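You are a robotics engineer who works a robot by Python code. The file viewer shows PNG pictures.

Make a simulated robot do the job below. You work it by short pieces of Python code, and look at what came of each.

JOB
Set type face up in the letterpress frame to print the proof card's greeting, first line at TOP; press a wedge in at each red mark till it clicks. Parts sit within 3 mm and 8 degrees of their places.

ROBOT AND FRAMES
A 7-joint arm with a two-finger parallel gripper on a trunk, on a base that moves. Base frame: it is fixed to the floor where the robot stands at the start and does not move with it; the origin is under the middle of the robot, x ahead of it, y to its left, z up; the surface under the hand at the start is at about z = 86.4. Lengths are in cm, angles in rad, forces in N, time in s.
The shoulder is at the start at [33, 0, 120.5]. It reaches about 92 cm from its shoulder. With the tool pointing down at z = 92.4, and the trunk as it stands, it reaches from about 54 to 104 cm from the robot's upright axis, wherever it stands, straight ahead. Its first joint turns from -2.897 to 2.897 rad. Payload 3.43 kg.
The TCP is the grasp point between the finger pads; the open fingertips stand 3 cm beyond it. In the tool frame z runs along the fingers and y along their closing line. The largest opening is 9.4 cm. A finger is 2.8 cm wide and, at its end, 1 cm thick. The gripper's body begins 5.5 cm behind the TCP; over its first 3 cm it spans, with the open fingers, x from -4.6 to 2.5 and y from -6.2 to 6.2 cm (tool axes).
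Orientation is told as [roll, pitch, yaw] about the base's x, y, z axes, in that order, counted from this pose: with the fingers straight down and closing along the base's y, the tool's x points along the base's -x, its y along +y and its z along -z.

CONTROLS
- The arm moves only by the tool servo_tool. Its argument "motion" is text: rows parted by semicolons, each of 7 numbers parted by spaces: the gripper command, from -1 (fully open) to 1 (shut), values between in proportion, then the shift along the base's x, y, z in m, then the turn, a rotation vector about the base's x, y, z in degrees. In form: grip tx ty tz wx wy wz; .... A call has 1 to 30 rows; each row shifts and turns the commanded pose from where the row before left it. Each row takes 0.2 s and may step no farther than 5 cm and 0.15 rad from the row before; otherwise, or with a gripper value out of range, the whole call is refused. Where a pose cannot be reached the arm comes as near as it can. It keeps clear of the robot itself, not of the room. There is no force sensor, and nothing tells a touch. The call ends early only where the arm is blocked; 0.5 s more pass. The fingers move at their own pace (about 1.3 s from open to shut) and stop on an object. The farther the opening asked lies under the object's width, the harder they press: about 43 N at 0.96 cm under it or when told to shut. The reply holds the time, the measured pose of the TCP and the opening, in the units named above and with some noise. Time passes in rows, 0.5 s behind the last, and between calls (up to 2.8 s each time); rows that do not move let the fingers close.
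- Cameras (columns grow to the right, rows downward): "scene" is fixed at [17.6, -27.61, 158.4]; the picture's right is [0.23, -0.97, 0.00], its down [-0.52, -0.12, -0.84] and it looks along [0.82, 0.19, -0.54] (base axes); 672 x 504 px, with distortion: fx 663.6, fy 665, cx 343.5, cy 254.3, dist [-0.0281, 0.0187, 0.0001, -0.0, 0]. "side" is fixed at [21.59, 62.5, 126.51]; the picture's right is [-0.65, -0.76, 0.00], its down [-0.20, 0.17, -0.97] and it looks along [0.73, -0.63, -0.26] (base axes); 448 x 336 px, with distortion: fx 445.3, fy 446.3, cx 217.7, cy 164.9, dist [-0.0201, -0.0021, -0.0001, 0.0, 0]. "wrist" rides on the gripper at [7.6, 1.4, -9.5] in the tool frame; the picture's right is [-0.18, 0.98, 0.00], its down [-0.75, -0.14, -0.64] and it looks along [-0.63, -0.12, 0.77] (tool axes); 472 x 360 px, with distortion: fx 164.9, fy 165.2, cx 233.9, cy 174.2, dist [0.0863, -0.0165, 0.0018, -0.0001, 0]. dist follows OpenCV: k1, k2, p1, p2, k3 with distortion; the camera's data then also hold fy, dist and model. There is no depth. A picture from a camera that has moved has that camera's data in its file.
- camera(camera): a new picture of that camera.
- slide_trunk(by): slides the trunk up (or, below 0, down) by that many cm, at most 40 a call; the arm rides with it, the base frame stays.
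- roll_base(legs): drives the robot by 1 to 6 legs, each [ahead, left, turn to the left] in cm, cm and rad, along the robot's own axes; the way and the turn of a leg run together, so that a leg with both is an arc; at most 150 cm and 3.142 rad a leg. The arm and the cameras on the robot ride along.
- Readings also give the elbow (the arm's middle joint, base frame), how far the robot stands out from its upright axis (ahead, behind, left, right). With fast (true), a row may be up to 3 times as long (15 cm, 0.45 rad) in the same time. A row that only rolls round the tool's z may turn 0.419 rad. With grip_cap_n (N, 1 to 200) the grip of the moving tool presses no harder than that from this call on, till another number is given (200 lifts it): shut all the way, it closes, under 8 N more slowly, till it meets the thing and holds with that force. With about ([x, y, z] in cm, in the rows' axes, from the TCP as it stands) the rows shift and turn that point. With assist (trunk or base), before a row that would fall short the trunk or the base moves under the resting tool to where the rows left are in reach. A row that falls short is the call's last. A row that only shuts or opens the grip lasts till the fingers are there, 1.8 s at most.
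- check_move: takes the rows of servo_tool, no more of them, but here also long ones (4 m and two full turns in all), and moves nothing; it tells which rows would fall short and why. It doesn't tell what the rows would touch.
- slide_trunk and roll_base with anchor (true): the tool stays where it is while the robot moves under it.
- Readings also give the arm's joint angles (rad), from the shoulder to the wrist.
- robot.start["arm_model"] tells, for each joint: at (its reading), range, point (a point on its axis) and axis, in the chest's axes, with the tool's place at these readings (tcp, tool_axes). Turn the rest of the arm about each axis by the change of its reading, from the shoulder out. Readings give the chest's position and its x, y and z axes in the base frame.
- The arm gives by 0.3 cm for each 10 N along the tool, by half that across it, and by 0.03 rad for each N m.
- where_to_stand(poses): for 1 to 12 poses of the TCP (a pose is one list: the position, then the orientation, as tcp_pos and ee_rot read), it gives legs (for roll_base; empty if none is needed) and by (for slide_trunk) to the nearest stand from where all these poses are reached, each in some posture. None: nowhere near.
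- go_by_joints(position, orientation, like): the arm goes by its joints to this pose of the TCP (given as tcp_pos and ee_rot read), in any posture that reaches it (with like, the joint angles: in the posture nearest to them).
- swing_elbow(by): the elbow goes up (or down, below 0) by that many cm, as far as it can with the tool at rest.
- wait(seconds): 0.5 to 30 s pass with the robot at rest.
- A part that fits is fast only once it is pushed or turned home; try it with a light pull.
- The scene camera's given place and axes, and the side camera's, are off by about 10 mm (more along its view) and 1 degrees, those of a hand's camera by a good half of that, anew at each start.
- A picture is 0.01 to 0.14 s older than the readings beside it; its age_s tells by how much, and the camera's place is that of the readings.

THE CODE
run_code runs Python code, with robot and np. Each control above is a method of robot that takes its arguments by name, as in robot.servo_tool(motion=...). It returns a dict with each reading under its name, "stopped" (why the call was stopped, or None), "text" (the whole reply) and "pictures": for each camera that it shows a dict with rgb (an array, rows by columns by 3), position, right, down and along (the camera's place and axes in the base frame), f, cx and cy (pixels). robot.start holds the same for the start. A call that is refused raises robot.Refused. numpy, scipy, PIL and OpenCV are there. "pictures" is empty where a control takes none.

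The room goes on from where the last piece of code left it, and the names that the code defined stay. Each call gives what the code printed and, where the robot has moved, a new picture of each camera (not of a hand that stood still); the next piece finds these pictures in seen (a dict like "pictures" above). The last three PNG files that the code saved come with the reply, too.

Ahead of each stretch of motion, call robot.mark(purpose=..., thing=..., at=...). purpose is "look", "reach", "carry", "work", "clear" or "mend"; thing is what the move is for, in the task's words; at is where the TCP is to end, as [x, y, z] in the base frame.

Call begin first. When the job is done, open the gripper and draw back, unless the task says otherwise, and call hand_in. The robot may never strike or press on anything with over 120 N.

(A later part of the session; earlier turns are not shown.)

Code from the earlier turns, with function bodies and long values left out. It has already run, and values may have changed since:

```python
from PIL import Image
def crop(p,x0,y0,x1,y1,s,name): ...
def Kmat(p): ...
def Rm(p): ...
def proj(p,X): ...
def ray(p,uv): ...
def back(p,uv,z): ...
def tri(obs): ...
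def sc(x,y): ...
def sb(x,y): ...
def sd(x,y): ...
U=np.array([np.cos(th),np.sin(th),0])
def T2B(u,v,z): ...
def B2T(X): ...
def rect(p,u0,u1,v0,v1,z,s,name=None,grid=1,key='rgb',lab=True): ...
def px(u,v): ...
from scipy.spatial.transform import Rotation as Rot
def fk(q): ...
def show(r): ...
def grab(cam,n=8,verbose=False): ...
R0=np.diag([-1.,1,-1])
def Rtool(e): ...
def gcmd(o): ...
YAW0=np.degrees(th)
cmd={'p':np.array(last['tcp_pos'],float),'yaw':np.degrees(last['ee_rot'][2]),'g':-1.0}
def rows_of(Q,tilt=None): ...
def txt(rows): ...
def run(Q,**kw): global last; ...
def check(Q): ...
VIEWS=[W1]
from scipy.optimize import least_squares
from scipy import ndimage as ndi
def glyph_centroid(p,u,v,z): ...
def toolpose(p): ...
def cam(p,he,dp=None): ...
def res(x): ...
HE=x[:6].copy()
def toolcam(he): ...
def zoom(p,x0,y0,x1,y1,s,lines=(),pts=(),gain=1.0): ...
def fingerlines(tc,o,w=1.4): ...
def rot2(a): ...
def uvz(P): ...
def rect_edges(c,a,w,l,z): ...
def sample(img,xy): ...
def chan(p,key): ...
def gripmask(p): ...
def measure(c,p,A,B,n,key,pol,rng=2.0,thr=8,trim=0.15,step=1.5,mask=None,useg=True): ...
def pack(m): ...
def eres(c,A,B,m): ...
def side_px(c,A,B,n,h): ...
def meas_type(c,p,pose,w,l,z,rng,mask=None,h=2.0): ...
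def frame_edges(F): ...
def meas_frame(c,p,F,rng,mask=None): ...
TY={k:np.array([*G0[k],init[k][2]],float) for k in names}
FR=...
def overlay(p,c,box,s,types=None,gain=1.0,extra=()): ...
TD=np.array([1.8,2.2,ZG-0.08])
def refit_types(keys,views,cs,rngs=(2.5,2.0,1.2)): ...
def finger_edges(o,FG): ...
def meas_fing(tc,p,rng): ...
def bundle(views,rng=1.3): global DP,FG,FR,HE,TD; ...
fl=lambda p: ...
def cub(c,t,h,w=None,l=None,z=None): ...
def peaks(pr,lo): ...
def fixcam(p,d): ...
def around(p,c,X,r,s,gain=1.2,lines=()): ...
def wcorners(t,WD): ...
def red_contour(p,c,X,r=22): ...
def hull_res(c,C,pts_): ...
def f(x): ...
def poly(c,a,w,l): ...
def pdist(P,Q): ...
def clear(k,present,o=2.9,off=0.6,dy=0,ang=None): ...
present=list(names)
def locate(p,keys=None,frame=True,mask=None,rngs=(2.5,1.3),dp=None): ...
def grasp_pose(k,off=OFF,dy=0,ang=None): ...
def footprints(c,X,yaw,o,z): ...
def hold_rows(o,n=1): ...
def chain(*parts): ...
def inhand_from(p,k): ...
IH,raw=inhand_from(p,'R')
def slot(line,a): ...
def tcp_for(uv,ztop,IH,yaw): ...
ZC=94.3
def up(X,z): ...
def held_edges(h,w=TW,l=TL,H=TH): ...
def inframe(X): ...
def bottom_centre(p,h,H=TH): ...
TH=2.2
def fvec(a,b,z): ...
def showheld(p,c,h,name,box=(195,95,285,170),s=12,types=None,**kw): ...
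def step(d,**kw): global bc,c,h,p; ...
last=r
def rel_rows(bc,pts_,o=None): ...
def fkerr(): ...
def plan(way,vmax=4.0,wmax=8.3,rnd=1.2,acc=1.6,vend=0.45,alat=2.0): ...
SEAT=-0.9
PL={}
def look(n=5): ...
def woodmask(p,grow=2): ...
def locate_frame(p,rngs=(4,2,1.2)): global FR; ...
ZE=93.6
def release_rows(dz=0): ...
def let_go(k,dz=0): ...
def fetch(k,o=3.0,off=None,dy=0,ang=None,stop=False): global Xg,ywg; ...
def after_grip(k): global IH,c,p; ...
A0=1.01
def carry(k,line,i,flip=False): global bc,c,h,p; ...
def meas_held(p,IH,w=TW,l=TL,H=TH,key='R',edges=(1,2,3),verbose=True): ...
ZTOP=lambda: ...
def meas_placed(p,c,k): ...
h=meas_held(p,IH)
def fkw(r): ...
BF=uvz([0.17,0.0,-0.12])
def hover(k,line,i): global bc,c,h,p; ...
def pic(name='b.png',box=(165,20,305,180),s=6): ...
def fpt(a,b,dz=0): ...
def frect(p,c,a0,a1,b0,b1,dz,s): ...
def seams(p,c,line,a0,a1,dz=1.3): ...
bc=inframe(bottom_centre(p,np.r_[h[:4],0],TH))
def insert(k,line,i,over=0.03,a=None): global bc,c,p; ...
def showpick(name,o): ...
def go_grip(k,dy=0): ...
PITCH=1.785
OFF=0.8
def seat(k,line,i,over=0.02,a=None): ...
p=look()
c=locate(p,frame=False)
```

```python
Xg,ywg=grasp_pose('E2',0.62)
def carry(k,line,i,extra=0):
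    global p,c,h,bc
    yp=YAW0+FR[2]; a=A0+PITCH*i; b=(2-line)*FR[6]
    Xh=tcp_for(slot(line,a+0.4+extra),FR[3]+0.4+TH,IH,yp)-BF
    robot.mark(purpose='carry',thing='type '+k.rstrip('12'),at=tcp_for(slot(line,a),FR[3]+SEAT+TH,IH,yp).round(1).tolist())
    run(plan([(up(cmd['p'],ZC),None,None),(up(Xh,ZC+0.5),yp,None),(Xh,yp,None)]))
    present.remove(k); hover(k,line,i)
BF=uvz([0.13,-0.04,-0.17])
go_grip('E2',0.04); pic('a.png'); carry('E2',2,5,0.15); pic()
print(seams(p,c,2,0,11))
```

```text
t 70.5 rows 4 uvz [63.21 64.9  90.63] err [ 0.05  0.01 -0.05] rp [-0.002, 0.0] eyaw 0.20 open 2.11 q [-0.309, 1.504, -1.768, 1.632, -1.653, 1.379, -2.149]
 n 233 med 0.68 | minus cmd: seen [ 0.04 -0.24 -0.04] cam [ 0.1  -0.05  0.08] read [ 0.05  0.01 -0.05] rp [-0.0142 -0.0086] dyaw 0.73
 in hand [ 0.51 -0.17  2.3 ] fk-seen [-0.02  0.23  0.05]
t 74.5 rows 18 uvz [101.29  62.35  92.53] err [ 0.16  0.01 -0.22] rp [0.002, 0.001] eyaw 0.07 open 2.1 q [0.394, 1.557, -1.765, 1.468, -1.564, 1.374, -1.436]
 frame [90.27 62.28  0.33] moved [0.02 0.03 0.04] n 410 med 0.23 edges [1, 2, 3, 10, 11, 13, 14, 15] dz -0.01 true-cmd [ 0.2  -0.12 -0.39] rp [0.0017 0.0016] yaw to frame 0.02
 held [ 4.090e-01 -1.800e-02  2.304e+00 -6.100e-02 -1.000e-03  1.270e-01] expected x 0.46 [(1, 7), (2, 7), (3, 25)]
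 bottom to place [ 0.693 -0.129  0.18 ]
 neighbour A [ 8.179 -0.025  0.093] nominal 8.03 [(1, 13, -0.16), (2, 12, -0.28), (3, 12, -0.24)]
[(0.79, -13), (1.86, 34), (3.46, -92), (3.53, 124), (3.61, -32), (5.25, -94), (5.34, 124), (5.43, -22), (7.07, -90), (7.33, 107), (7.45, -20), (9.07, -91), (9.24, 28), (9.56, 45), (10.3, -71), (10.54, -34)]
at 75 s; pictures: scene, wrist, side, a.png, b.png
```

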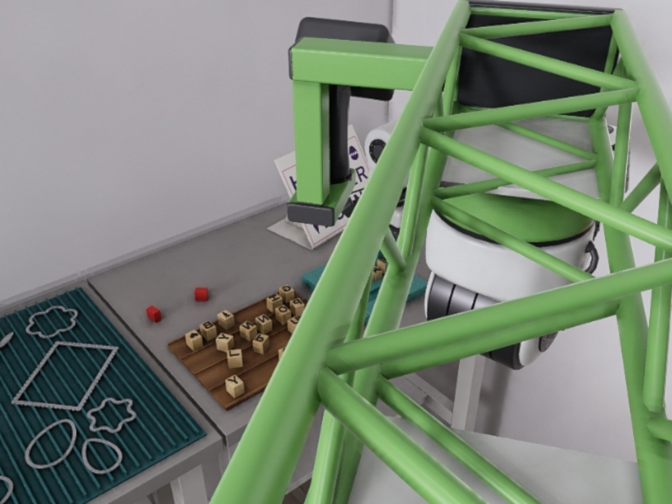

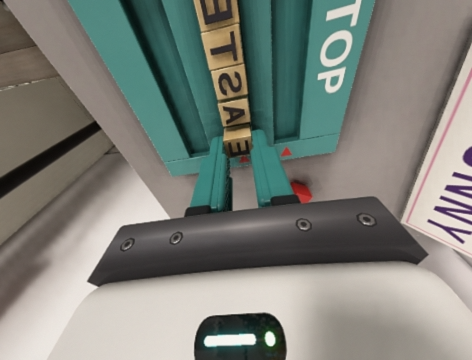

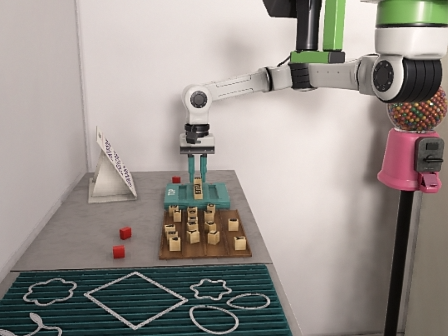

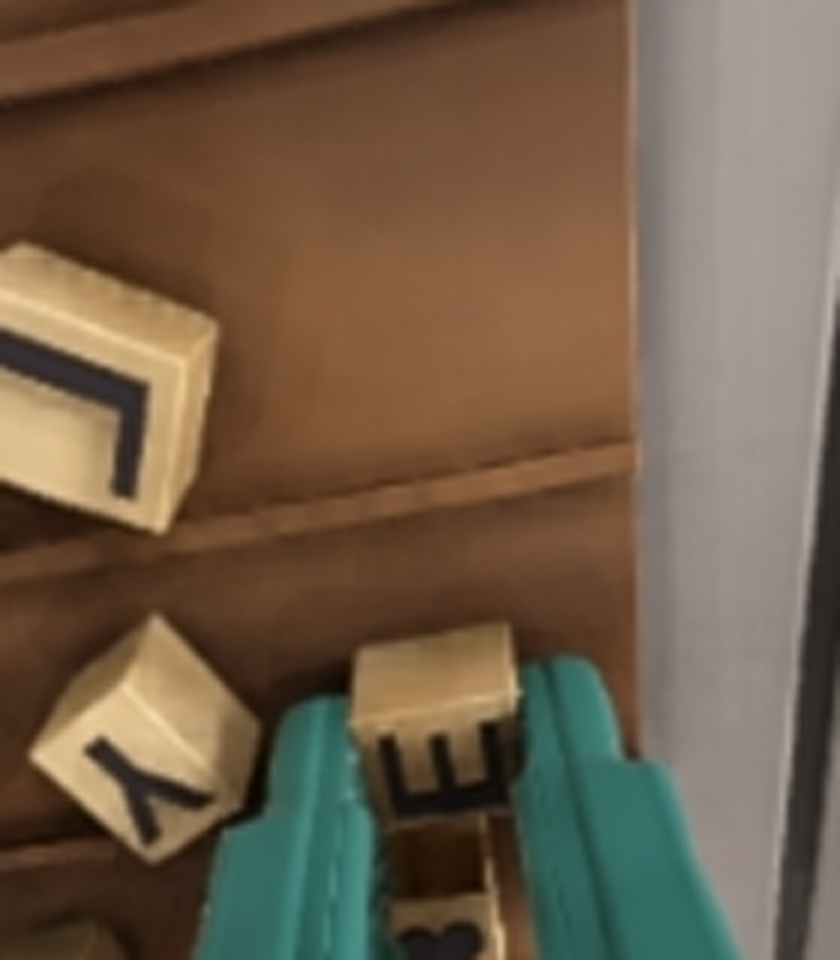

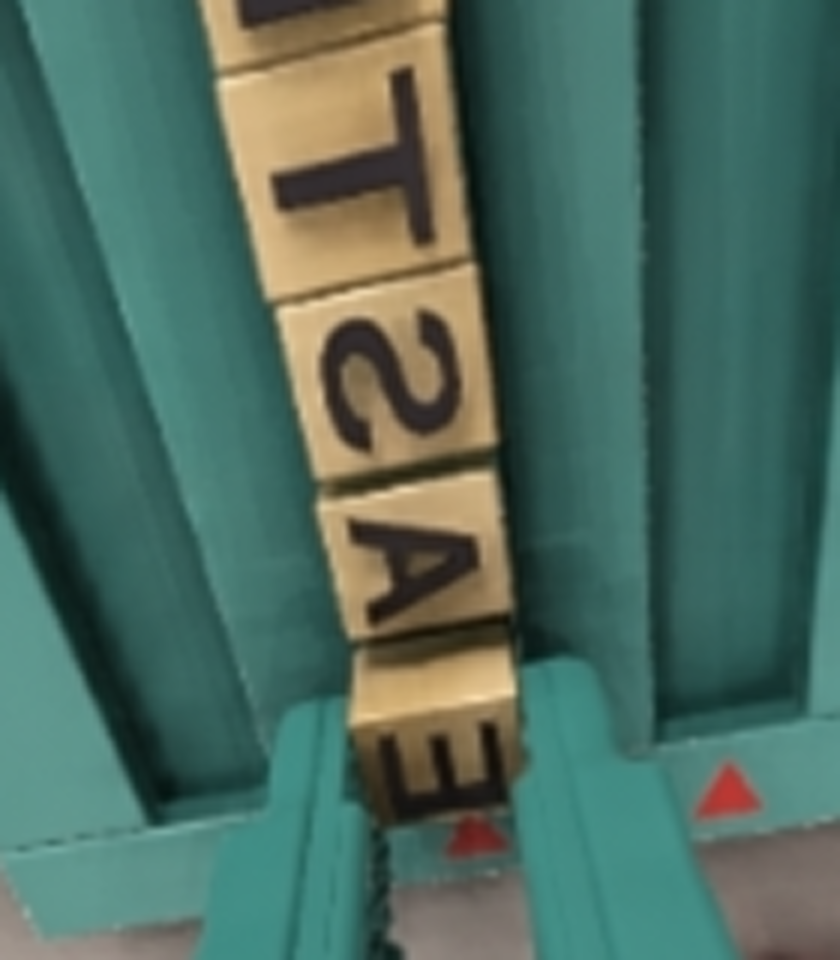

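```python
PITCH=1.8; FR[4]=12.37; FR[0]-=0.1
def locate(p,keys=None,frame=False,rngs=(4,2.5,1.3)):
    c0,Rt0=toolpose(p); Xf,Rf=p['fk']
    d0=np.r_[Xf+uvz([0.05,-0.05,-0.17])+Rf@[0.12,0,0]-c0,Rot.from_matrix(Rf@Rt0.T).as_rotvec()*0.5]; dp=d0.copy()
    keys=present if keys is None else keys; Ek={k:rect_edges(TY[k][:2],TY[k][2],*TD) for k in keys}
    for rng in rngs:
        c=cam(p,HE,dp); mt={k:meas_type(c,p,TY[k],*TD,rng) for k in keys}
        def f(d):
            c=cam(p,HE,d); a=[]
            for k in mt: a+=[(eres(c,Ek[k][e][0],Ek[k][e][1],m)+(0 if cr else .34))*(.5 if cr else 1)/.4 for e,m,cr in mt[k] if not(cr and rng>3)]
            return np.concatenate(a+[(d-d0)[:3]/[.1,.1,.05],(d-d0)[3:]/.0007])
        def loss(z):
            r=np.vstack([np.log1p(z),1/(1+z),-1/(1+z)**2]); r[:,-6:]=np.vstack([z[-6:],np.ones(6),np.zeros(6)]); return r
        s=least_squares(f,dp,loss=loss); dp=s.x
    p['dp']=dp; p['true']=c0+dp[:3]; p['Rt']=Rot.from_rotvec(dp[3:]).as_matrix()@Rt0; p['eul']=Rot.from_matrix(p['Rt']@R0).as_euler('xyz')
    print(' n',len(s.fun),'med %.2f'%np.median(abs(s.fun)),'| seen-cmd',B2T(p['true']-p['cmd']['p']).round(2),'seen-prior',B2T(dp[:3]-d0[:3]).round(2),'rp',p['eul'][:2].round(4),'dyaw %.2f'%((np.degrees(p['eul'][2])-p['cmd']['yaw']+180)%360-180))
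    return cam(p,HE,dp)
pg=VIEWS[-2]; cg=locate(pg); IH,raw=inhand_from(pg,'E2'); print(raw)
c=locate_frame(p); h=meas_held(p,IH); bc=inframe(bottom_centre(p,np.r_[h[:4],0],TH)); print(bc,meas_placed(p,c,'A'),seams(p,c,2,3,11))
```

```text
n 457 med 0.29 | seen-cmd [ 0.17 -0.17 -0.12] seen-prior [0.09 0.01 0.04] rp [-0.0006 -0.0012] dyaw 0.25
[ 0.55612623 -0.07858874  2.22536824]
 frame [90.17 62.28  0.32] moved [ 0.   -0.   -0.01] n 408 med 0.23 edges [1, 2, 3, 10, 11, 13, 14, 15] dz -0.01 true-cmd [ 0.2  -0.12 -0.39] rp [0.0014 0.0016] yaw to frame 0.03
 held [ 0.449 -0.012  2.227 -0.077 -0.003  0.082] expected x 0.51 [(1, 7), (2, 7), (3, 25)]
[10.68769194 -0.12296694  0.2575172 ] (array([ 8.27849176, -0.02338143,  0.10283747]), [(1, 13, -0.16), (2, 12, -0.28), (3, 12, -0.24)]) [(3.56, -92), (3.63, 124), (3.71, -32), (5.35, -94), (5.44, 124), (5.53, -22), (7.17, -90), (7.43, 107), (7.55, -20), (9.17, -91), (9.34, 28), (9.66, 45), (10.4, -71), (10.64, -34)]
at 75 s; pictures: none, as the robot has not moved
```

```python
def insert(k,line,i,over=0.02,a=None,extra=0.0):
    global p,c,bc
    a=(A0+PITCH*i if a is None else a); b=(2-line)*FR[6]; sg=1 if bc[1]>b else -1; e0=fkerr(); g=a+extra
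    pts_=[(g+0.25,b+sg*0.10,0.08),(g+0.22,b+sg*0.03,-0.08),(g+0.22,b-sg*0.05,-0.19),(g+0.2,b-sg*0.11,-0.3),(g+0.15,b,-0.58),(g+0.03,b,-0.76)]+([((g+a)/2-0.02,b,-0.8)] if extra>0.1 else [])+[(a-over,b,-0.8),(a-over,b,SEAT+0.02)]
    run(rel_rows(bc,pts_)); p=look(); c=locate_frame(p); bc=inframe(bottom_centre(p,np.r_[h[:4],0],TH))
    print(' fk change',(fkerr()-e0).round(2),'seated: off by',(bc-[a,b,SEAT]).round(2)); PL[k]=(line,i)
    return bc-[a,b,SEAT]
d=insert('E2',2,5,0.05,extra=0.19); pic(); print(seams(p,c,2,3,11))
```

```text
t 76.8 rows 9 uvz [100.54  62.53  91.51] err [ 0.15  0.07 -0.1 ] rp [-0.001, 0.003] eyaw 0.13 open 2.1 q [0.38, 1.543, -1.777, 1.468, -1.576, 1.365, -1.421]
 frame [90.18 62.26  0.41] moved [ 0.   -0.01  0.09] n 435 med 0.25 edges [1, 2, 3, 5, 10, 11, 13, 14, 15] dz -0.01 true-cmd [ 0.2  -0.07 -0.28] rp [-0.0012  0.0019] yaw to frame -0.00
 fk change [0.01 0.04 0.11] seated: off by [-0.04  0.03  0.13]
[(3.47, -68), (3.55, 105), (3.62, -32), (5.24, -49), (5.32, 73), (5.4, -25), (6.99, -28), (7.09, 47), (7.2, -19), (8.82, -57), (9.02, 51), (9.19, -50), (9.47, -14)]
at 77 s; pictures: scene, wrist, side, b.png
```

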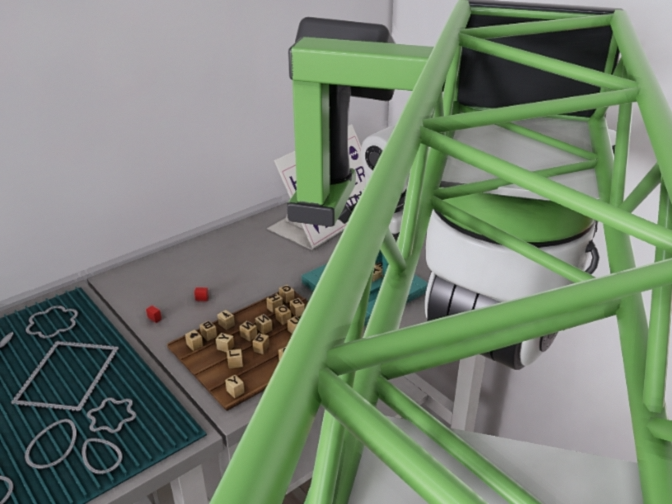

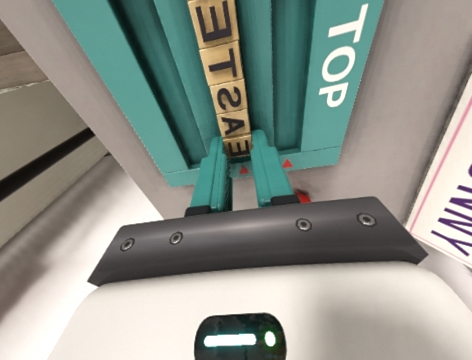

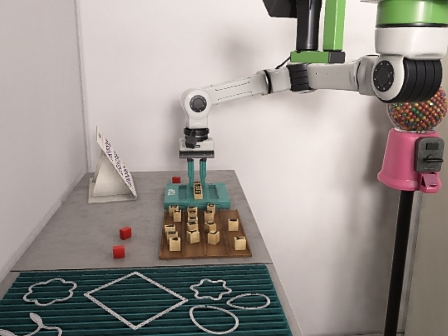

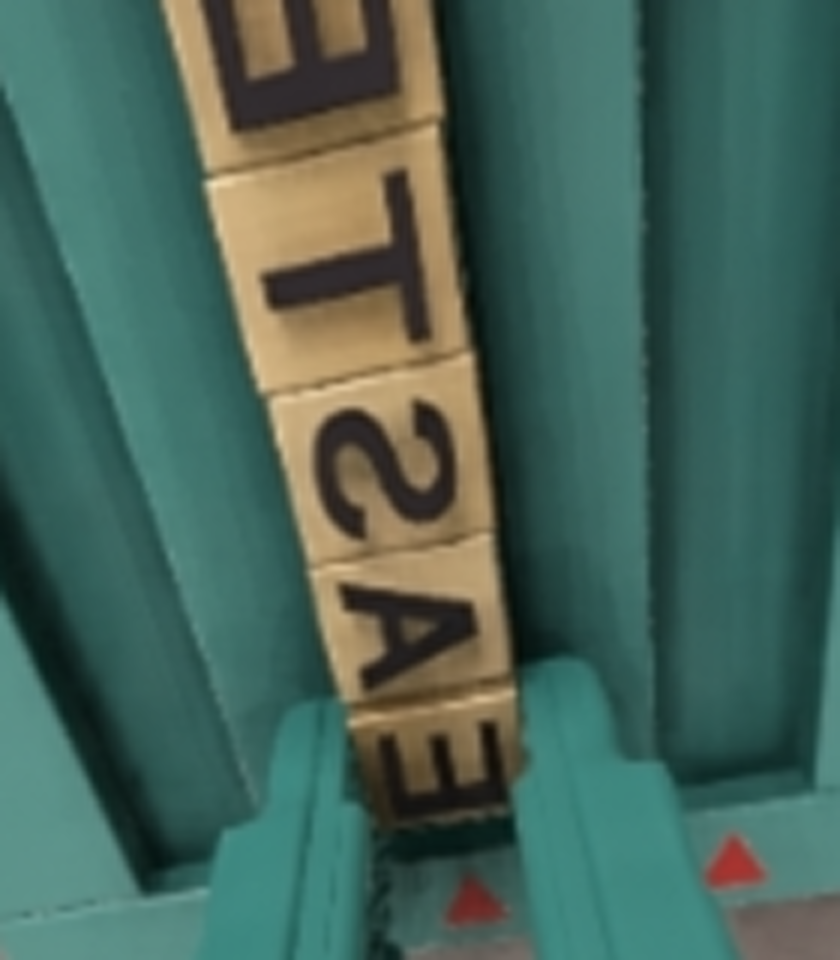

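```python
robot.mark(purpose='clear',thing='type E',at=up(cmd['p'],ZE).round(1).tolist())
run(chain(lambda:[list(cmd['p']+fvec(0.06,0,-0.11))+[cmd['yaw'],cmd['g']]],lambda:hold_rows(2.85)))
p=look(); c=locate_frame(p); print(seams(p,c,2,3,11.5)); print(meas_placed(p,c,'E2'))
Image.fromarray(frect(p,c,2,14.5,-3.5,5.5,1.3,100)).save('a.png')
```

```text
t 77.9 rows 2 uvz [100.38  62.63  91.36] err [-0.07  0.17 -0.14] rp [-0.001, 0.003] eyaw 0.13 open 2.81 q [0.377, 1.541, -1.778, 1.466, -1.578, 1.363, -1.417]
 frame [90.21 62.26  0.3 ] moved [ 0.03 -0.01 -0.12] n 435 med 0.22 edges [2, 3, 5, 10, 11, 13, 14, 15] dz -0.04 true-cmd [ 0.07  0.03 -0.33] rp [-0.002   0.0004] yaw to frame 0.04
[(3.48, -65), (3.56, 98), (3.62, -22), (5.25, -61), (5.33, 95), (5.41, -31), (7.0, -29), (7.09, 51), (7.19, -19), (8.78, -36), (8.88, 85), (8.99, -59), (10.68, -50), (11.35, 13)]
(array([9.79359149, 0.03918276, 0.48889385]), [(1, 13, -0.15), (3, 10, -0.13)])
at 78 s; pictures: scene, wrist, side, a.png
```

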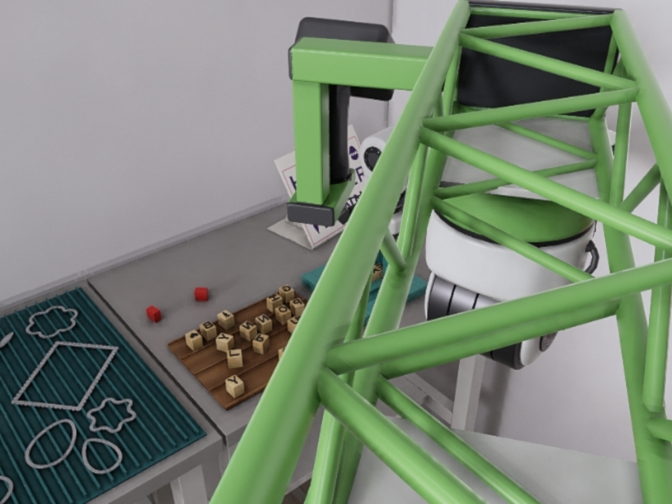

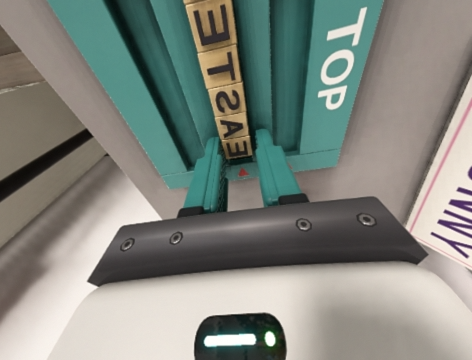

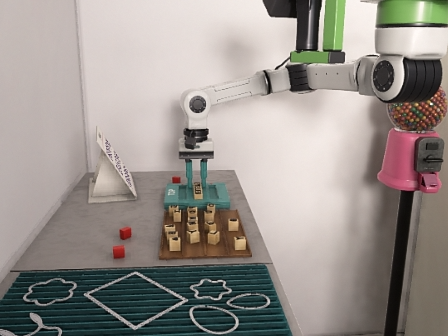

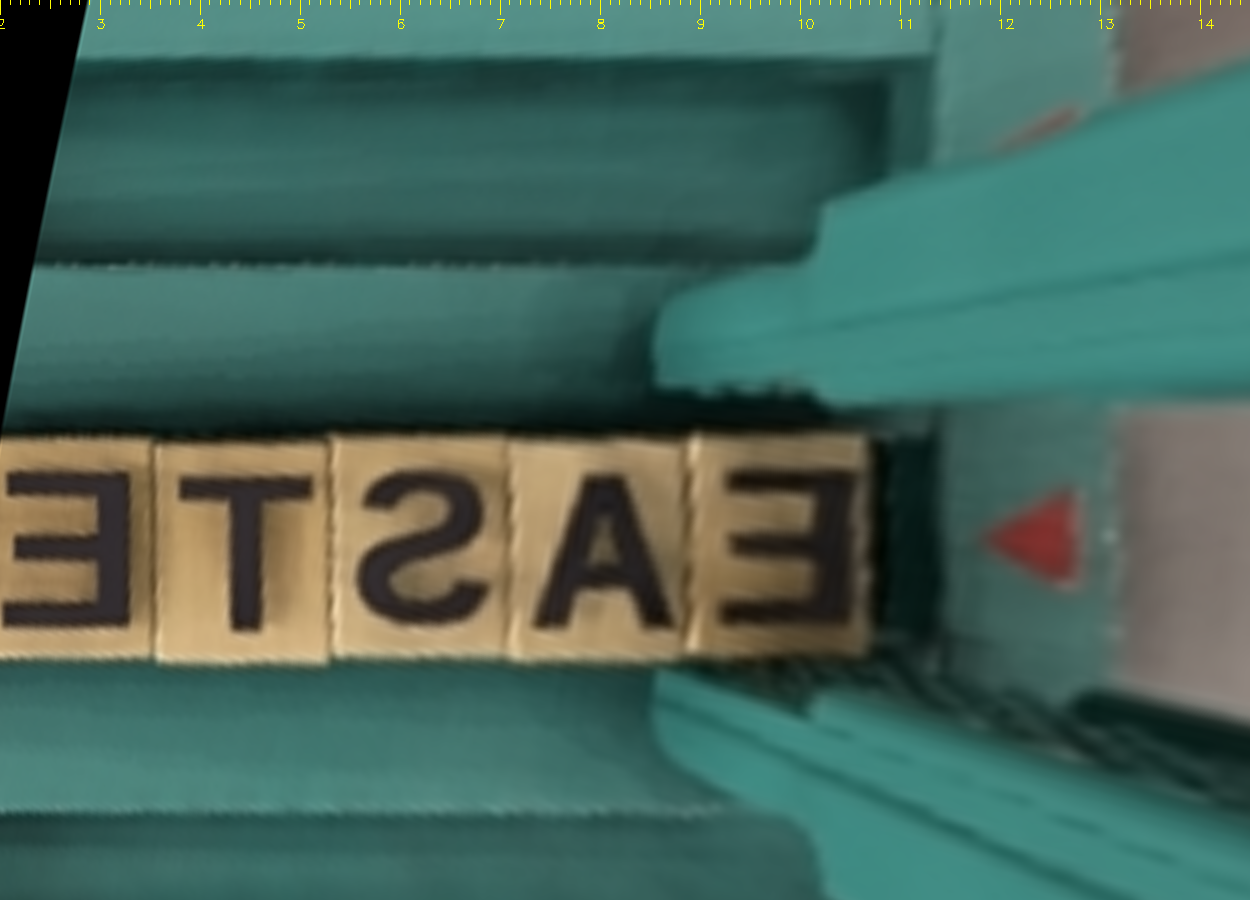

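```python
Fs=FR.copy()
for pp in [v for v in VIEWS if 'FR' in v]:
    FR[:3]=pp['FR'][:3]; 
    if pp['FR'][4]<12.3 and pp['cmd']['p']@U>98: FR[0]-=0.1
    import io,contextlib
    with contextlib.redirect_stdout(io.StringIO()): cc=locate_frame(pp)
    E=frame_edges(FR); rs=[(e,round(float(np.median(eres(cc,E[e][0],E[e][1],m))),1)) for e,m in meas_frame(cc,pp,FR,2,mask=woodmask(pp)) if e%4<2]
    sm=seams(pp,cc,2,-0.3,11); mins=[round((a[0]+b[0])/2,2) for a,b in zip(sm,sm[1:]) if a[1]<-25 and b[1]>25 and b[0]-a[0]<0.2]
    print(inframe(cc['position']).round(2),FR[:3].round(2),rs,'seams',mins,'first',sm[:2])
FR[:]=Fs
```

```text
[-5.93  0.82 12.6 ] [90.17 62.24  0.37] [(0, 0.0), (8, -0.1)] seams [] first [(-0.26, 13), (0.15, -61)]
[-3.52  0.97 13.82] [90.12 62.24  0.41] [(0, -0.0), (5, -0.1), (8, -0.0)] seams [1.85] first [(-0.26, 54), (0.0, 30)]
[-3.83  0.85 12.56] [90.19 62.21  0.41] [(0, 0.0), (8, -0.1)] seams [1.83] first [(-0.24, 47), (0.0, 37)]
[-1.89  0.91 13.93] [90.13 62.21  0.47] [(0, 0.2), (5, -0.1), (8, -0.1), (12, -0.1), (13, 0.1)] seams [-0.22, 1.79, 3.67] first [(-0.27, -27), (-0.16, 129)]
[-2.33  0.82 12.83] [90.12 62.2   0.38] [(0, 0.0), (5, -0.0), (8, -0.0)] seams [1.79] first [(-0.22, 98), (-0.01, 47)]
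[ 0.25  0.76 13.7 ] [90.16 62.24  0.41] [(0, 0.0), (5, 0.2), (8, 0.2), (12, -0.5), (13, 0.4)] seams [-0.07, 1.74, 3.56, 5.45] first [(-0.11, -27), (-0.03, 264)]
[-0.19  0.77 12.62] [90.21 62.24  0.33] [(0, 0.0), (5, 0.2), (8, 0.0), (12, -0.0), (13, 0.2)] seams [-0.07, 1.75, 3.54] first [(-0.11, -50), (-0.02, 283)]
[ 1.46  0.79 13.77] [90.26 62.25  0.4 ] [(1, 1.0), (5, 0.6), (8, 0.1), (13, 0.4)] seams [1.67, 3.46, 5.27, 7.13] first [(-0.27, 13), (1.63, -89)]
[ 1.12  0.82 12.73] [90.25 62.24  0.32] [(5, 0.6), (8, 0.0), (13, 0.5)] seams [1.69, 3.48, 5.28] first [(-0.08, 133), (0.0, -28)]
[ 3.81  0.73 14.01] [90.17 62.28  0.32] [(1, 0.2), (13, -0.2)] seams [3.59, 5.39, 9.25] first [(0.89, -13), (1.96, 34)]
[ 3.09  0.92 12.99] [90.17 62.26  0.42] [(1, 0.8), (5, -0.4), (13, -0.1)] seams [3.51, 5.28, 7.04, 8.93] first [(1.31, 18), (1.78, 98)]
[ 2.97  1.05 12.81] [90.21 62.26  0.3 ] [(5, -0.0), (13, 0.0)] seams [1.75, 3.52, 5.29, 7.04, 8.83] first [(1.2, 30), (1.72, -42)]
at 78 s; pictures: none, as the robot has not moved
```

```python
def woodmask(p,grow=2):
    a=p['avg']; m=(a[...,0]-a[...,2]>22)&(a[...,0]>a[...,1]+3); gl=(a[...,1]<a[...,0]+4)&(a.mean(2)<85)&ndi.binary_dilation(m,iterations=5)
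    return ndi.binary_dilation(m|gl,iterations=grow)
_mf=meas_frame
def meas_frame(c,p,F,rng,mask=None):
    out=_mf(c,p,F,rng,mask); a=(rot2(-F[2])@(B2T(c['position'])[:2]-F[:2]))[0]
    full={l for l,i in PL.values()}
    return [(e,m) for e,m in out if not(e<12 and e%4==0 and (a>0.6 or e//4+1 in full)) and not(e==6 and 2 in full)]
TW=1.77
def cycle(k,line,i,o=3.1,ang=None,off=None):
    print(k,'clear',clear(k,present,o,OFF if off is None else off,ang=ang)); fetch(k,o,off=off,ang=ang); after_grip(k); pic('c.png'); carry(k,line,i); pic()
def after_grip(k):
    global p,c,IH
    p=look(); c=locate(p,keys=[j for j in present if j!=k]); IH,raw=inhand_from(p,k); print(' in hand',raw.round(2),'open',last['opening'])
    assert 2.0<last['opening']<2.25
BT=uvz([0.0,0.0,-0.18])
cycle('Y1',3,0,3.3)
```

```text
Y1 clear [(1.84, 'L'), (5.7, 'L')]
t 82.1 rows 17 uvz [64.29 54.28 90.4 ] err [ 0.13 -0.02 -0.17] rp [0.002, 0.003] eyaw 0.01 open 2.11 q [-0.178, 1.484, -1.801, 2.005, -1.749, 1.396, -0.337]
 n 175 med 0.46 | seen-cmd [ 0.12  0.01 -0.39] seen-prior [ 0.06  0.   -0.02] rp [0.0024 0.0044] dyaw -0.03
 in hand [ 0.91 -0.01  1.84] open 2.11
t 85.2 rows 14 uvz [92.45 57.92 91.98] err [ 0.02 -0.18 -0.3 ] rp [0.003, 0.0] eyaw -0.11 open 2.1 q [0.41, 1.566, -1.789, 1.782, -1.623, 1.358, -1.129]
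 frame [90.18 62.23  0.51] moved [-0.03 -0.03  0.21] n 184 med 0.28 edges [0, 2, 3, 8, 10, 14, 15] dz 0.00 true-cmd [ 0.1  -0.24 -0.42] rp [-0.0008 -0.0016] yaw to frame -0.33
 held [ 0.758 -0.008  1.837 -0.201  0.002  0.178] expected x 0.86 [(1, 7), (2, 7), (3, 26)]
 bottom to place [ 0.548 -0.182  0.152]
at 85 s; pictures: scene, wrist, side, c.png, b.png
```

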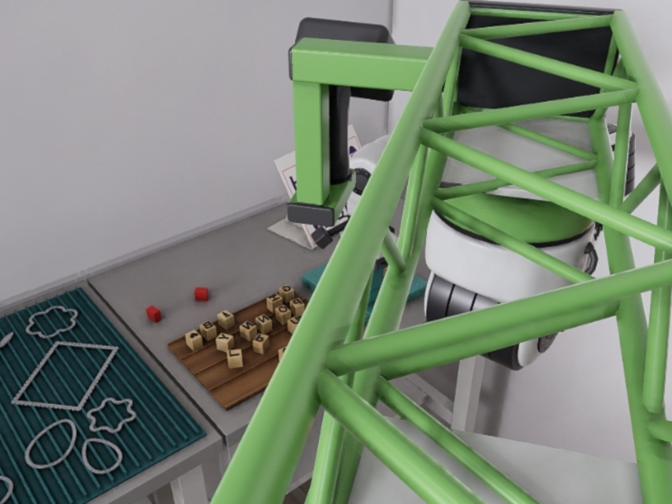

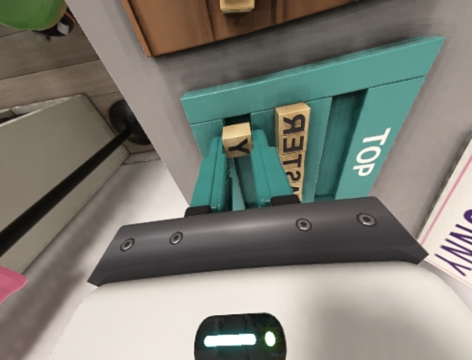

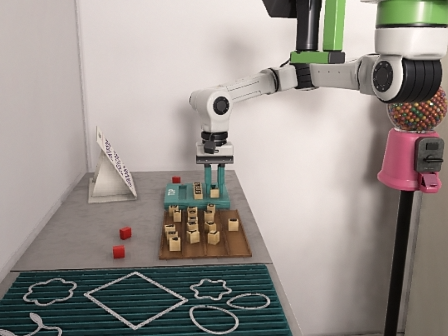

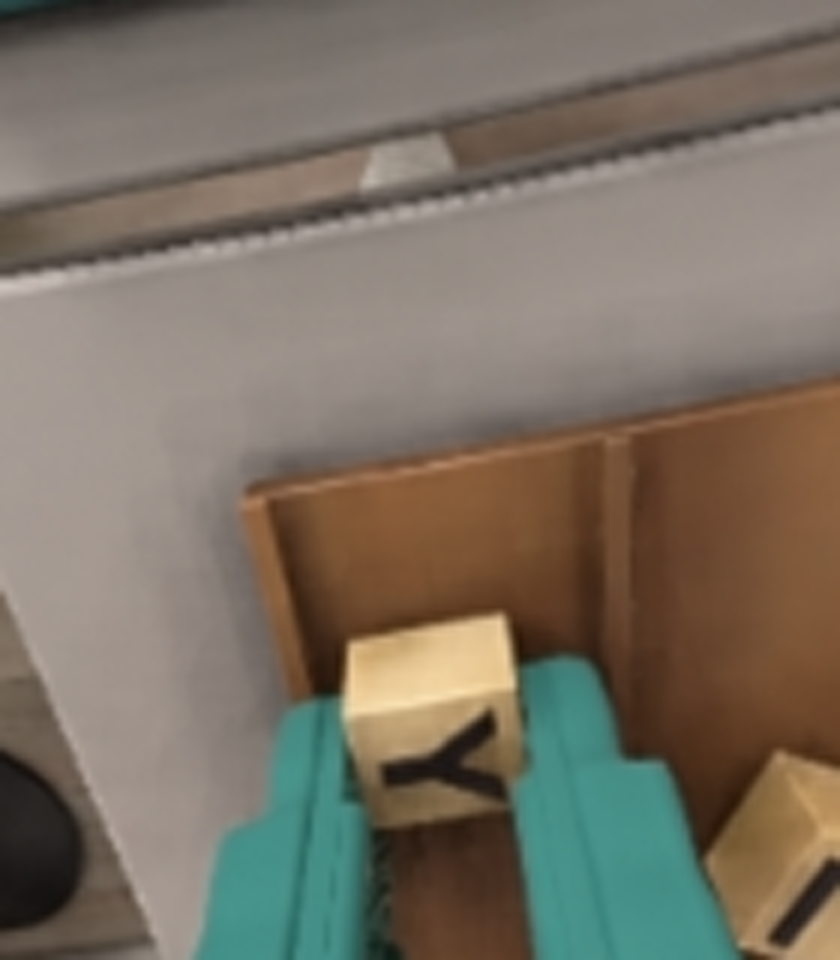

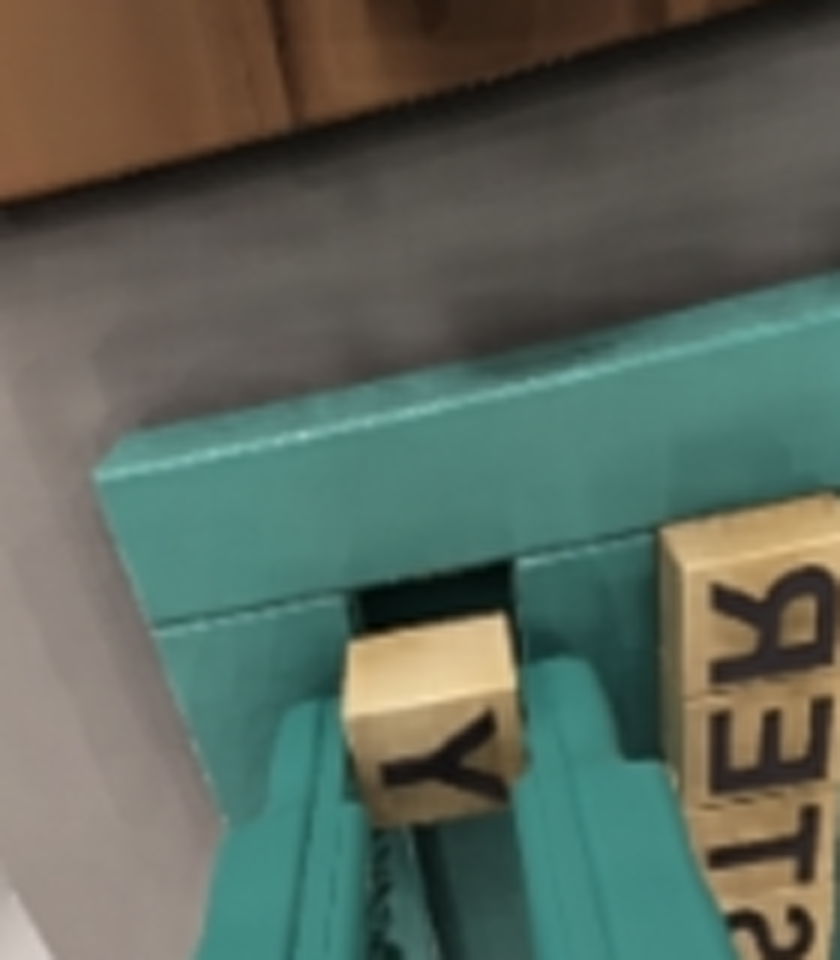

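```python
def upd(p):
    global BT,BF
    e=p['true']-p['cmd']['p']; z=0.6*e[2]+0.4*BT[2]
    if B2T(p['true'])[0]>87: BF=0.5*BF+0.5*e
    else: BT=0.7*BT+0.3*e
    BT[2]=z; BF[2]=z
BT=uvz([0.06,0,-0.33]); BF=uvz([0.13,-0.12,-0.33])
def seat(k,line,i,over=0.0,a=None,extra=0.0):
    d=insert(k,line,i,over,a,extra); pic('a.png'); upd(p)
    assert abs(d[2])<0.17 and d[0]<0.2, d
    let_go(k,-float(np.clip(d[2],0,0.1)) if d[2]>0.04 else 0)
def cycle(k,line,i,o=3.1,ang=None,off=None,extra=0):
    print(k,'clear',clear(k,present,o,OFF if off is None else off,ang=ang)); fetch(k,o,off=off,ang=ang); after_grip(k); upd(p); pic('c.png'); carry(k,line,i,extra); upd(p); pic()
seat('Y1',3,0); cycle('N2',3,1,3.2)
```

```text
t 87.1 rows 8 uvz [91.94 58.19 91.15] err [ 0.07 -0.09 -0.1 ] rp [-0.002, 0.0] eyaw -0.11 open 2.1 q [0.394, 1.555, -1.799, 1.775, -1.635, 1.351, -1.119]
 frame [90.2  62.29  0.71] moved [0.02 0.07 0.2 ] n 148 med 0.25 edges [0, 2, 3, 10, 14, 15] dz -0.06 true-cmd [ 0.16 -0.13 -0.19] rp [-0.0034 -0.0051] yaw to frame -0.44
 fk change [0.06 0.11 0.29] seated: off by [0.04 0.03 0.25]
Traceback (most recent call last):
  File "code46", line 15, in <module>
    seat('Y1',3,0); cycle('N2',3,1,3.2)
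    ~~~~^^^^^^^^^^
  File "code46", line 11, in seat
    assert abs(d[2])<0.17 and d[0]<0.2, d
           ^^^^^^^^^^^^^^^^^^^^^^^^^^^
AssertionError: [0.03535602 0.02761605 0.25022237]
at 87 s; pictures: scene, wrist, side, a.png
```

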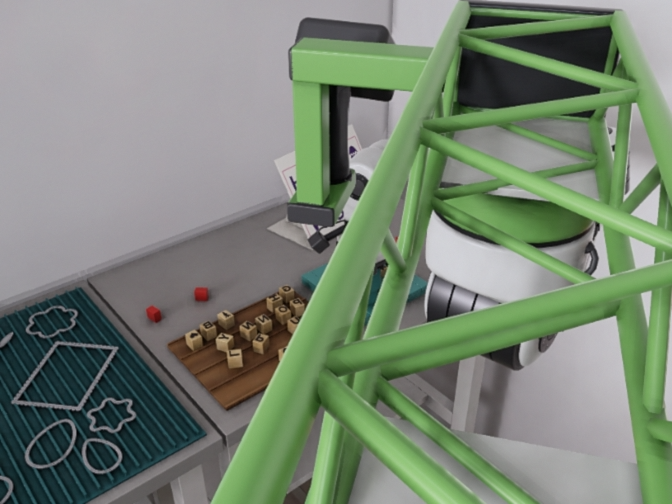

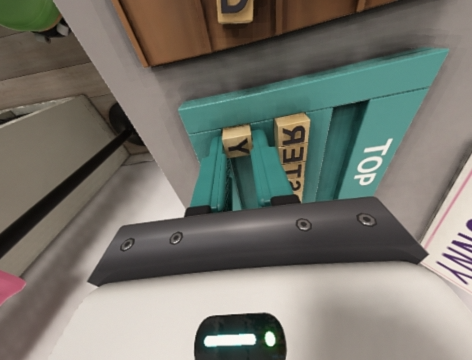

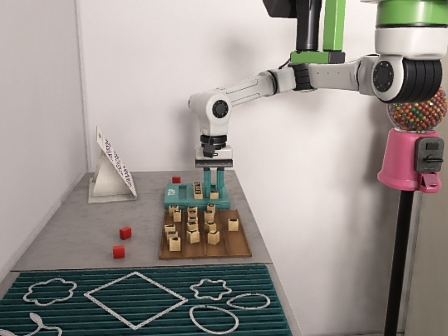

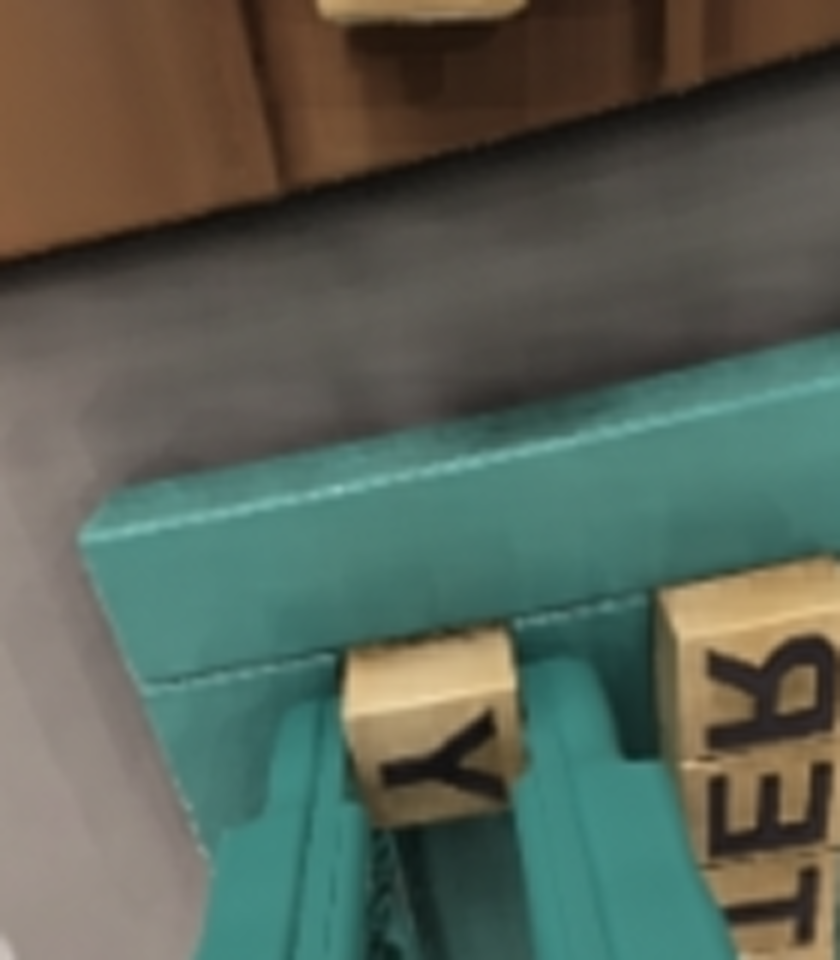

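```python
def seat(k,line,i,over=0.0,a=None,extra=0.0):
    d=insert(k,line,i,over,a,extra); pic('a.png'); upd(p)
    assert -0.2<d[2]<0.35 and d[0]<0.2, d
    let_go(k,-float(d[2]) if d[2]>0.04 else 0)
def let_go(k,dz=0):
    robot.mark(purpose='clear',thing='type '+k.rstrip('12'),at=up(cmd['p'],ZE).round(1).tolist()); run(release_rows(dz))
let_go('Y1',-0.25); cycle('N2',3,1,3.2)
```

```text
t 88.0 rows 2 uvz [91.97 58.15 91.12] err [ 0.1  -0.13  0.12] rp [0.0, 0.001] eyaw -0.05 open 2.81 q [0.394, 1.553, -1.801, 1.775, -1.635, 1.349, -1.121]
N2 clear [(1.11, 'O'), (0.7, 'U')]
t 91.4 rows 12 uvz [75.66 63.66 90.6 ] err [ 0.02 -0.12 -0.03] rp [-0.002, -0.003] eyaw -0.03 open 2.11 q [-0.01, 1.538, -1.78, 1.721, -1.635, 1.374, -0.791]
 n 333 med 0.31 | seen-cmd [ 0.06 -0.13 -0.24] seen-prior [0.05 0.02 0.09] rp [-0.0026 -0.0028] dyaw -0.06
 in hand [0.8  0.14 2.05] open 2.11
t 94.1 rows 11 uvz [94.2  58.11 92.41] err [ 0.09 -0.15 -0.15] rp [-0.002, 0.002] eyaw -0.12 open 2.11 q [0.429, 1.59, -1.778, 1.754, -1.588, 1.363, -1.189]
 frame [90.16 62.25  0.53] moved [-0.04 -0.04 -0.18] n 223 med 0.20 edges [0, 1, 2, 3, 9, 10, 14, 15] dz 0.04 true-cmd [ 0.07 -0.19 -0.3 ] rp [-0.0018 -0.0014] yaw to frame -0.00
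 held [ 7.010e-01 -4.000e-03  2.046e+00 -6.200e-02  2.000e-03  2.050e-01] expected x 0.75 [(1, 7), (2, 7), (3, 26)]
 bottom to place [ 0.478 -0.024  0.344]
 neighbour Y1 [ 0.953  0.008 -0.033] nominal 0.89 [(1, 14, -0.14), (2, 12, -0.21), (3, 12, -0.22)]
at 94 s; pictures: scene, wrist, side, c.png, b.png
```

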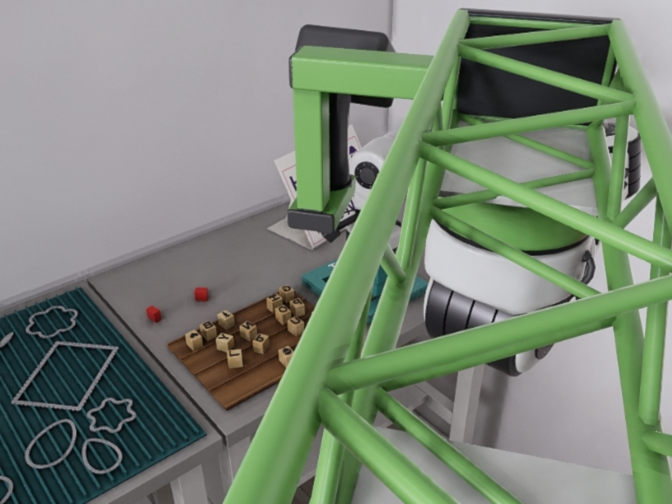

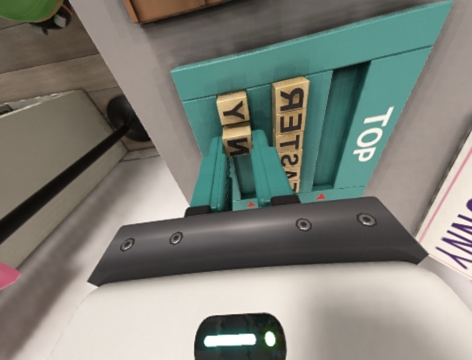

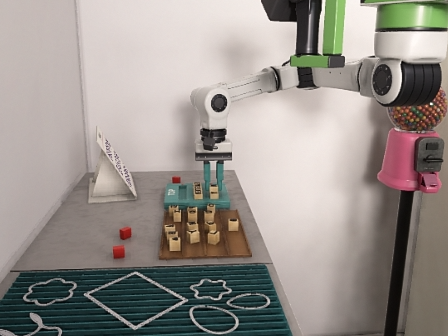

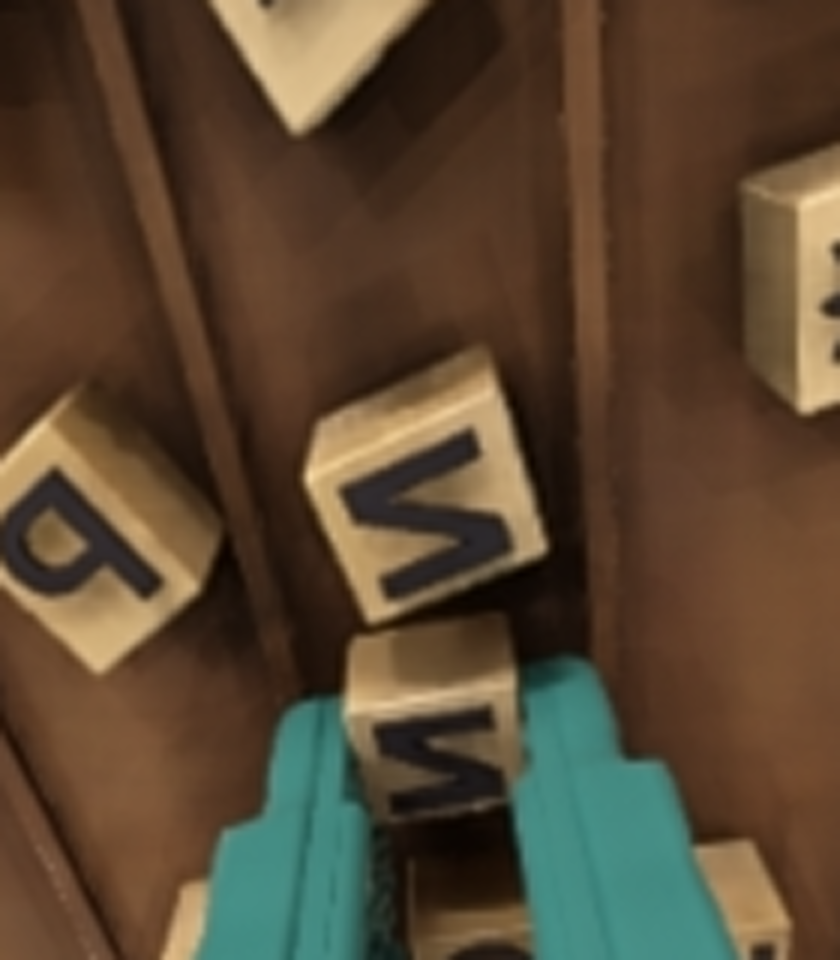

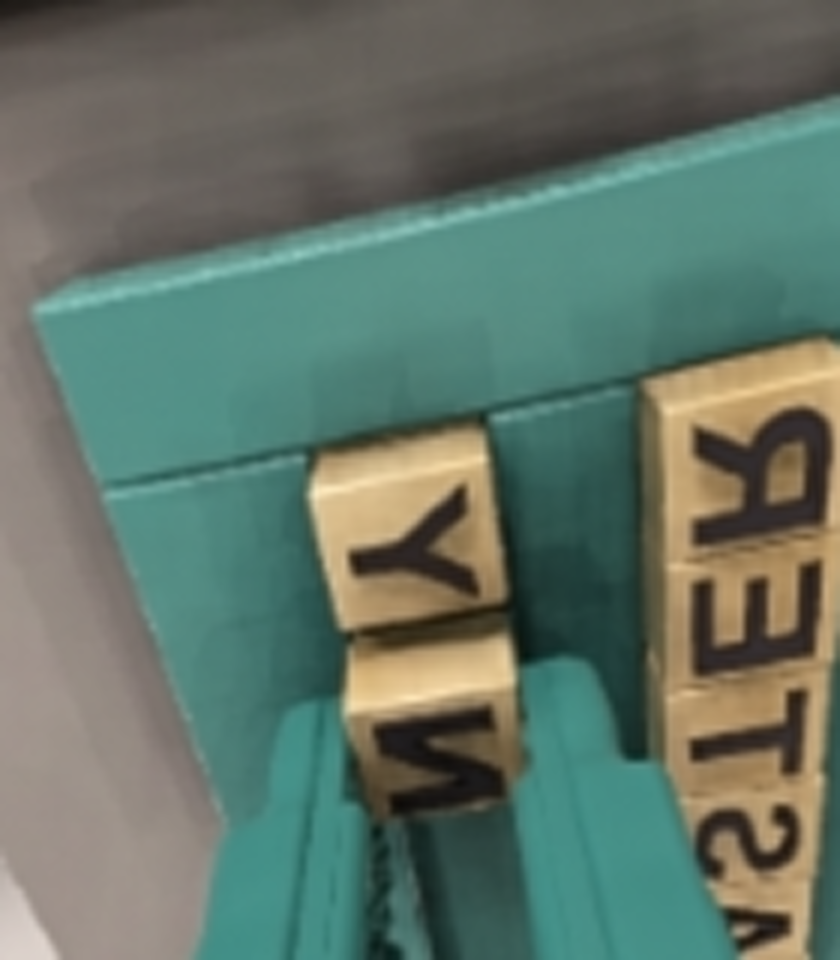

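```python
seat('N2',3,1,extra=0.05); cycle('N1',3,2,3.2)
```

```text
t 95.9 rows 8 uvz [93.78 58.23 91.07] err [ 0.14 -0.05 -0.27] rp [-0.002, 0.0] eyaw -0.12 open 2.11 q [0.419, 1.574, -1.796, 1.751, -1.607, 1.349, -1.178]
 frame [90.18 62.23  0.61] moved [ 0.02 -0.02  0.07] n 198 med 0.27 edges [0, 2, 3, 10, 14, 15] dz 0.08 true-cmd [ 0.17 -0.16 -0.26] rp [-0.0041 -0.004 ] yaw to frame -0.06
 fk change [0.11 0.03 0.01] seated: off by [0.09 0.03 0.06]
t 96.8 rows 2 uvz [93.58 58.29 91.02] err [-0.05  0.01 -0.26] rp [-0.002, 0.002] eyaw -0.12 open 2.81 q [0.417, 1.573, -1.798, 1.749, -1.609, 1.349, -1.178]
N1 clear [(1.28, 'carrot'), (0.1, 'P2')]
t 100.2 rows 13 uvz [72.74 64.31 90.47] err [ 0.08  0.2  -0.19] rp [-0.004, -0.001] eyaw -0.27 open 2.12 q [-0.084, 1.545, -1.785, 1.702, -1.623, 1.367, -0.939]
 n 373 med 0.28 | seen-cmd [ 0.08  0.04 -0.21] seen-prior [0.05 0.01 0.08] rp [-0.0048 -0.0007] dyaw -0.11
 in hand [ 0.84 -0.06  2.1 ] open 2.12
t 103.3 rows 13 uvz [96.05 58.11 92.17] err [ 0.12 -0.14 -0.44] rp [-0.001, 0.003] eyaw 0.10 open 2.12 q [0.45, 1.599, -1.791, 1.723, -1.574, 1.349, -1.248]
 frame [90.13 62.23  0.46] moved [-0.05 -0.   -0.14] n 322 med 0.24 edges [0, 1, 2, 3, 9, 10, 12, 13, 14, 15] dz 0.12 true-cmd [ 0.09 -0.28 -0.41] rp [0.0004 0.0018] yaw to frame 0.28
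 held [ 7.500e-01 -1.700e-02  2.105e+00  3.800e-02 -1.000e-03  1.300e-01] expected x 0.79 [(1, 7), (2, 7), (3, 26)]
 bottom to place [ 0.497 -0.117  0.231]
 neighbour N2 [ 2.752  0.043 -0.25 ] nominal 2.69 [(1, 14, -0.15), (2, 12, -0.16), (3, 12, -0.14)]
at 103 s; pictures: scene, wrist, side, a.png, c.png, b.png
```

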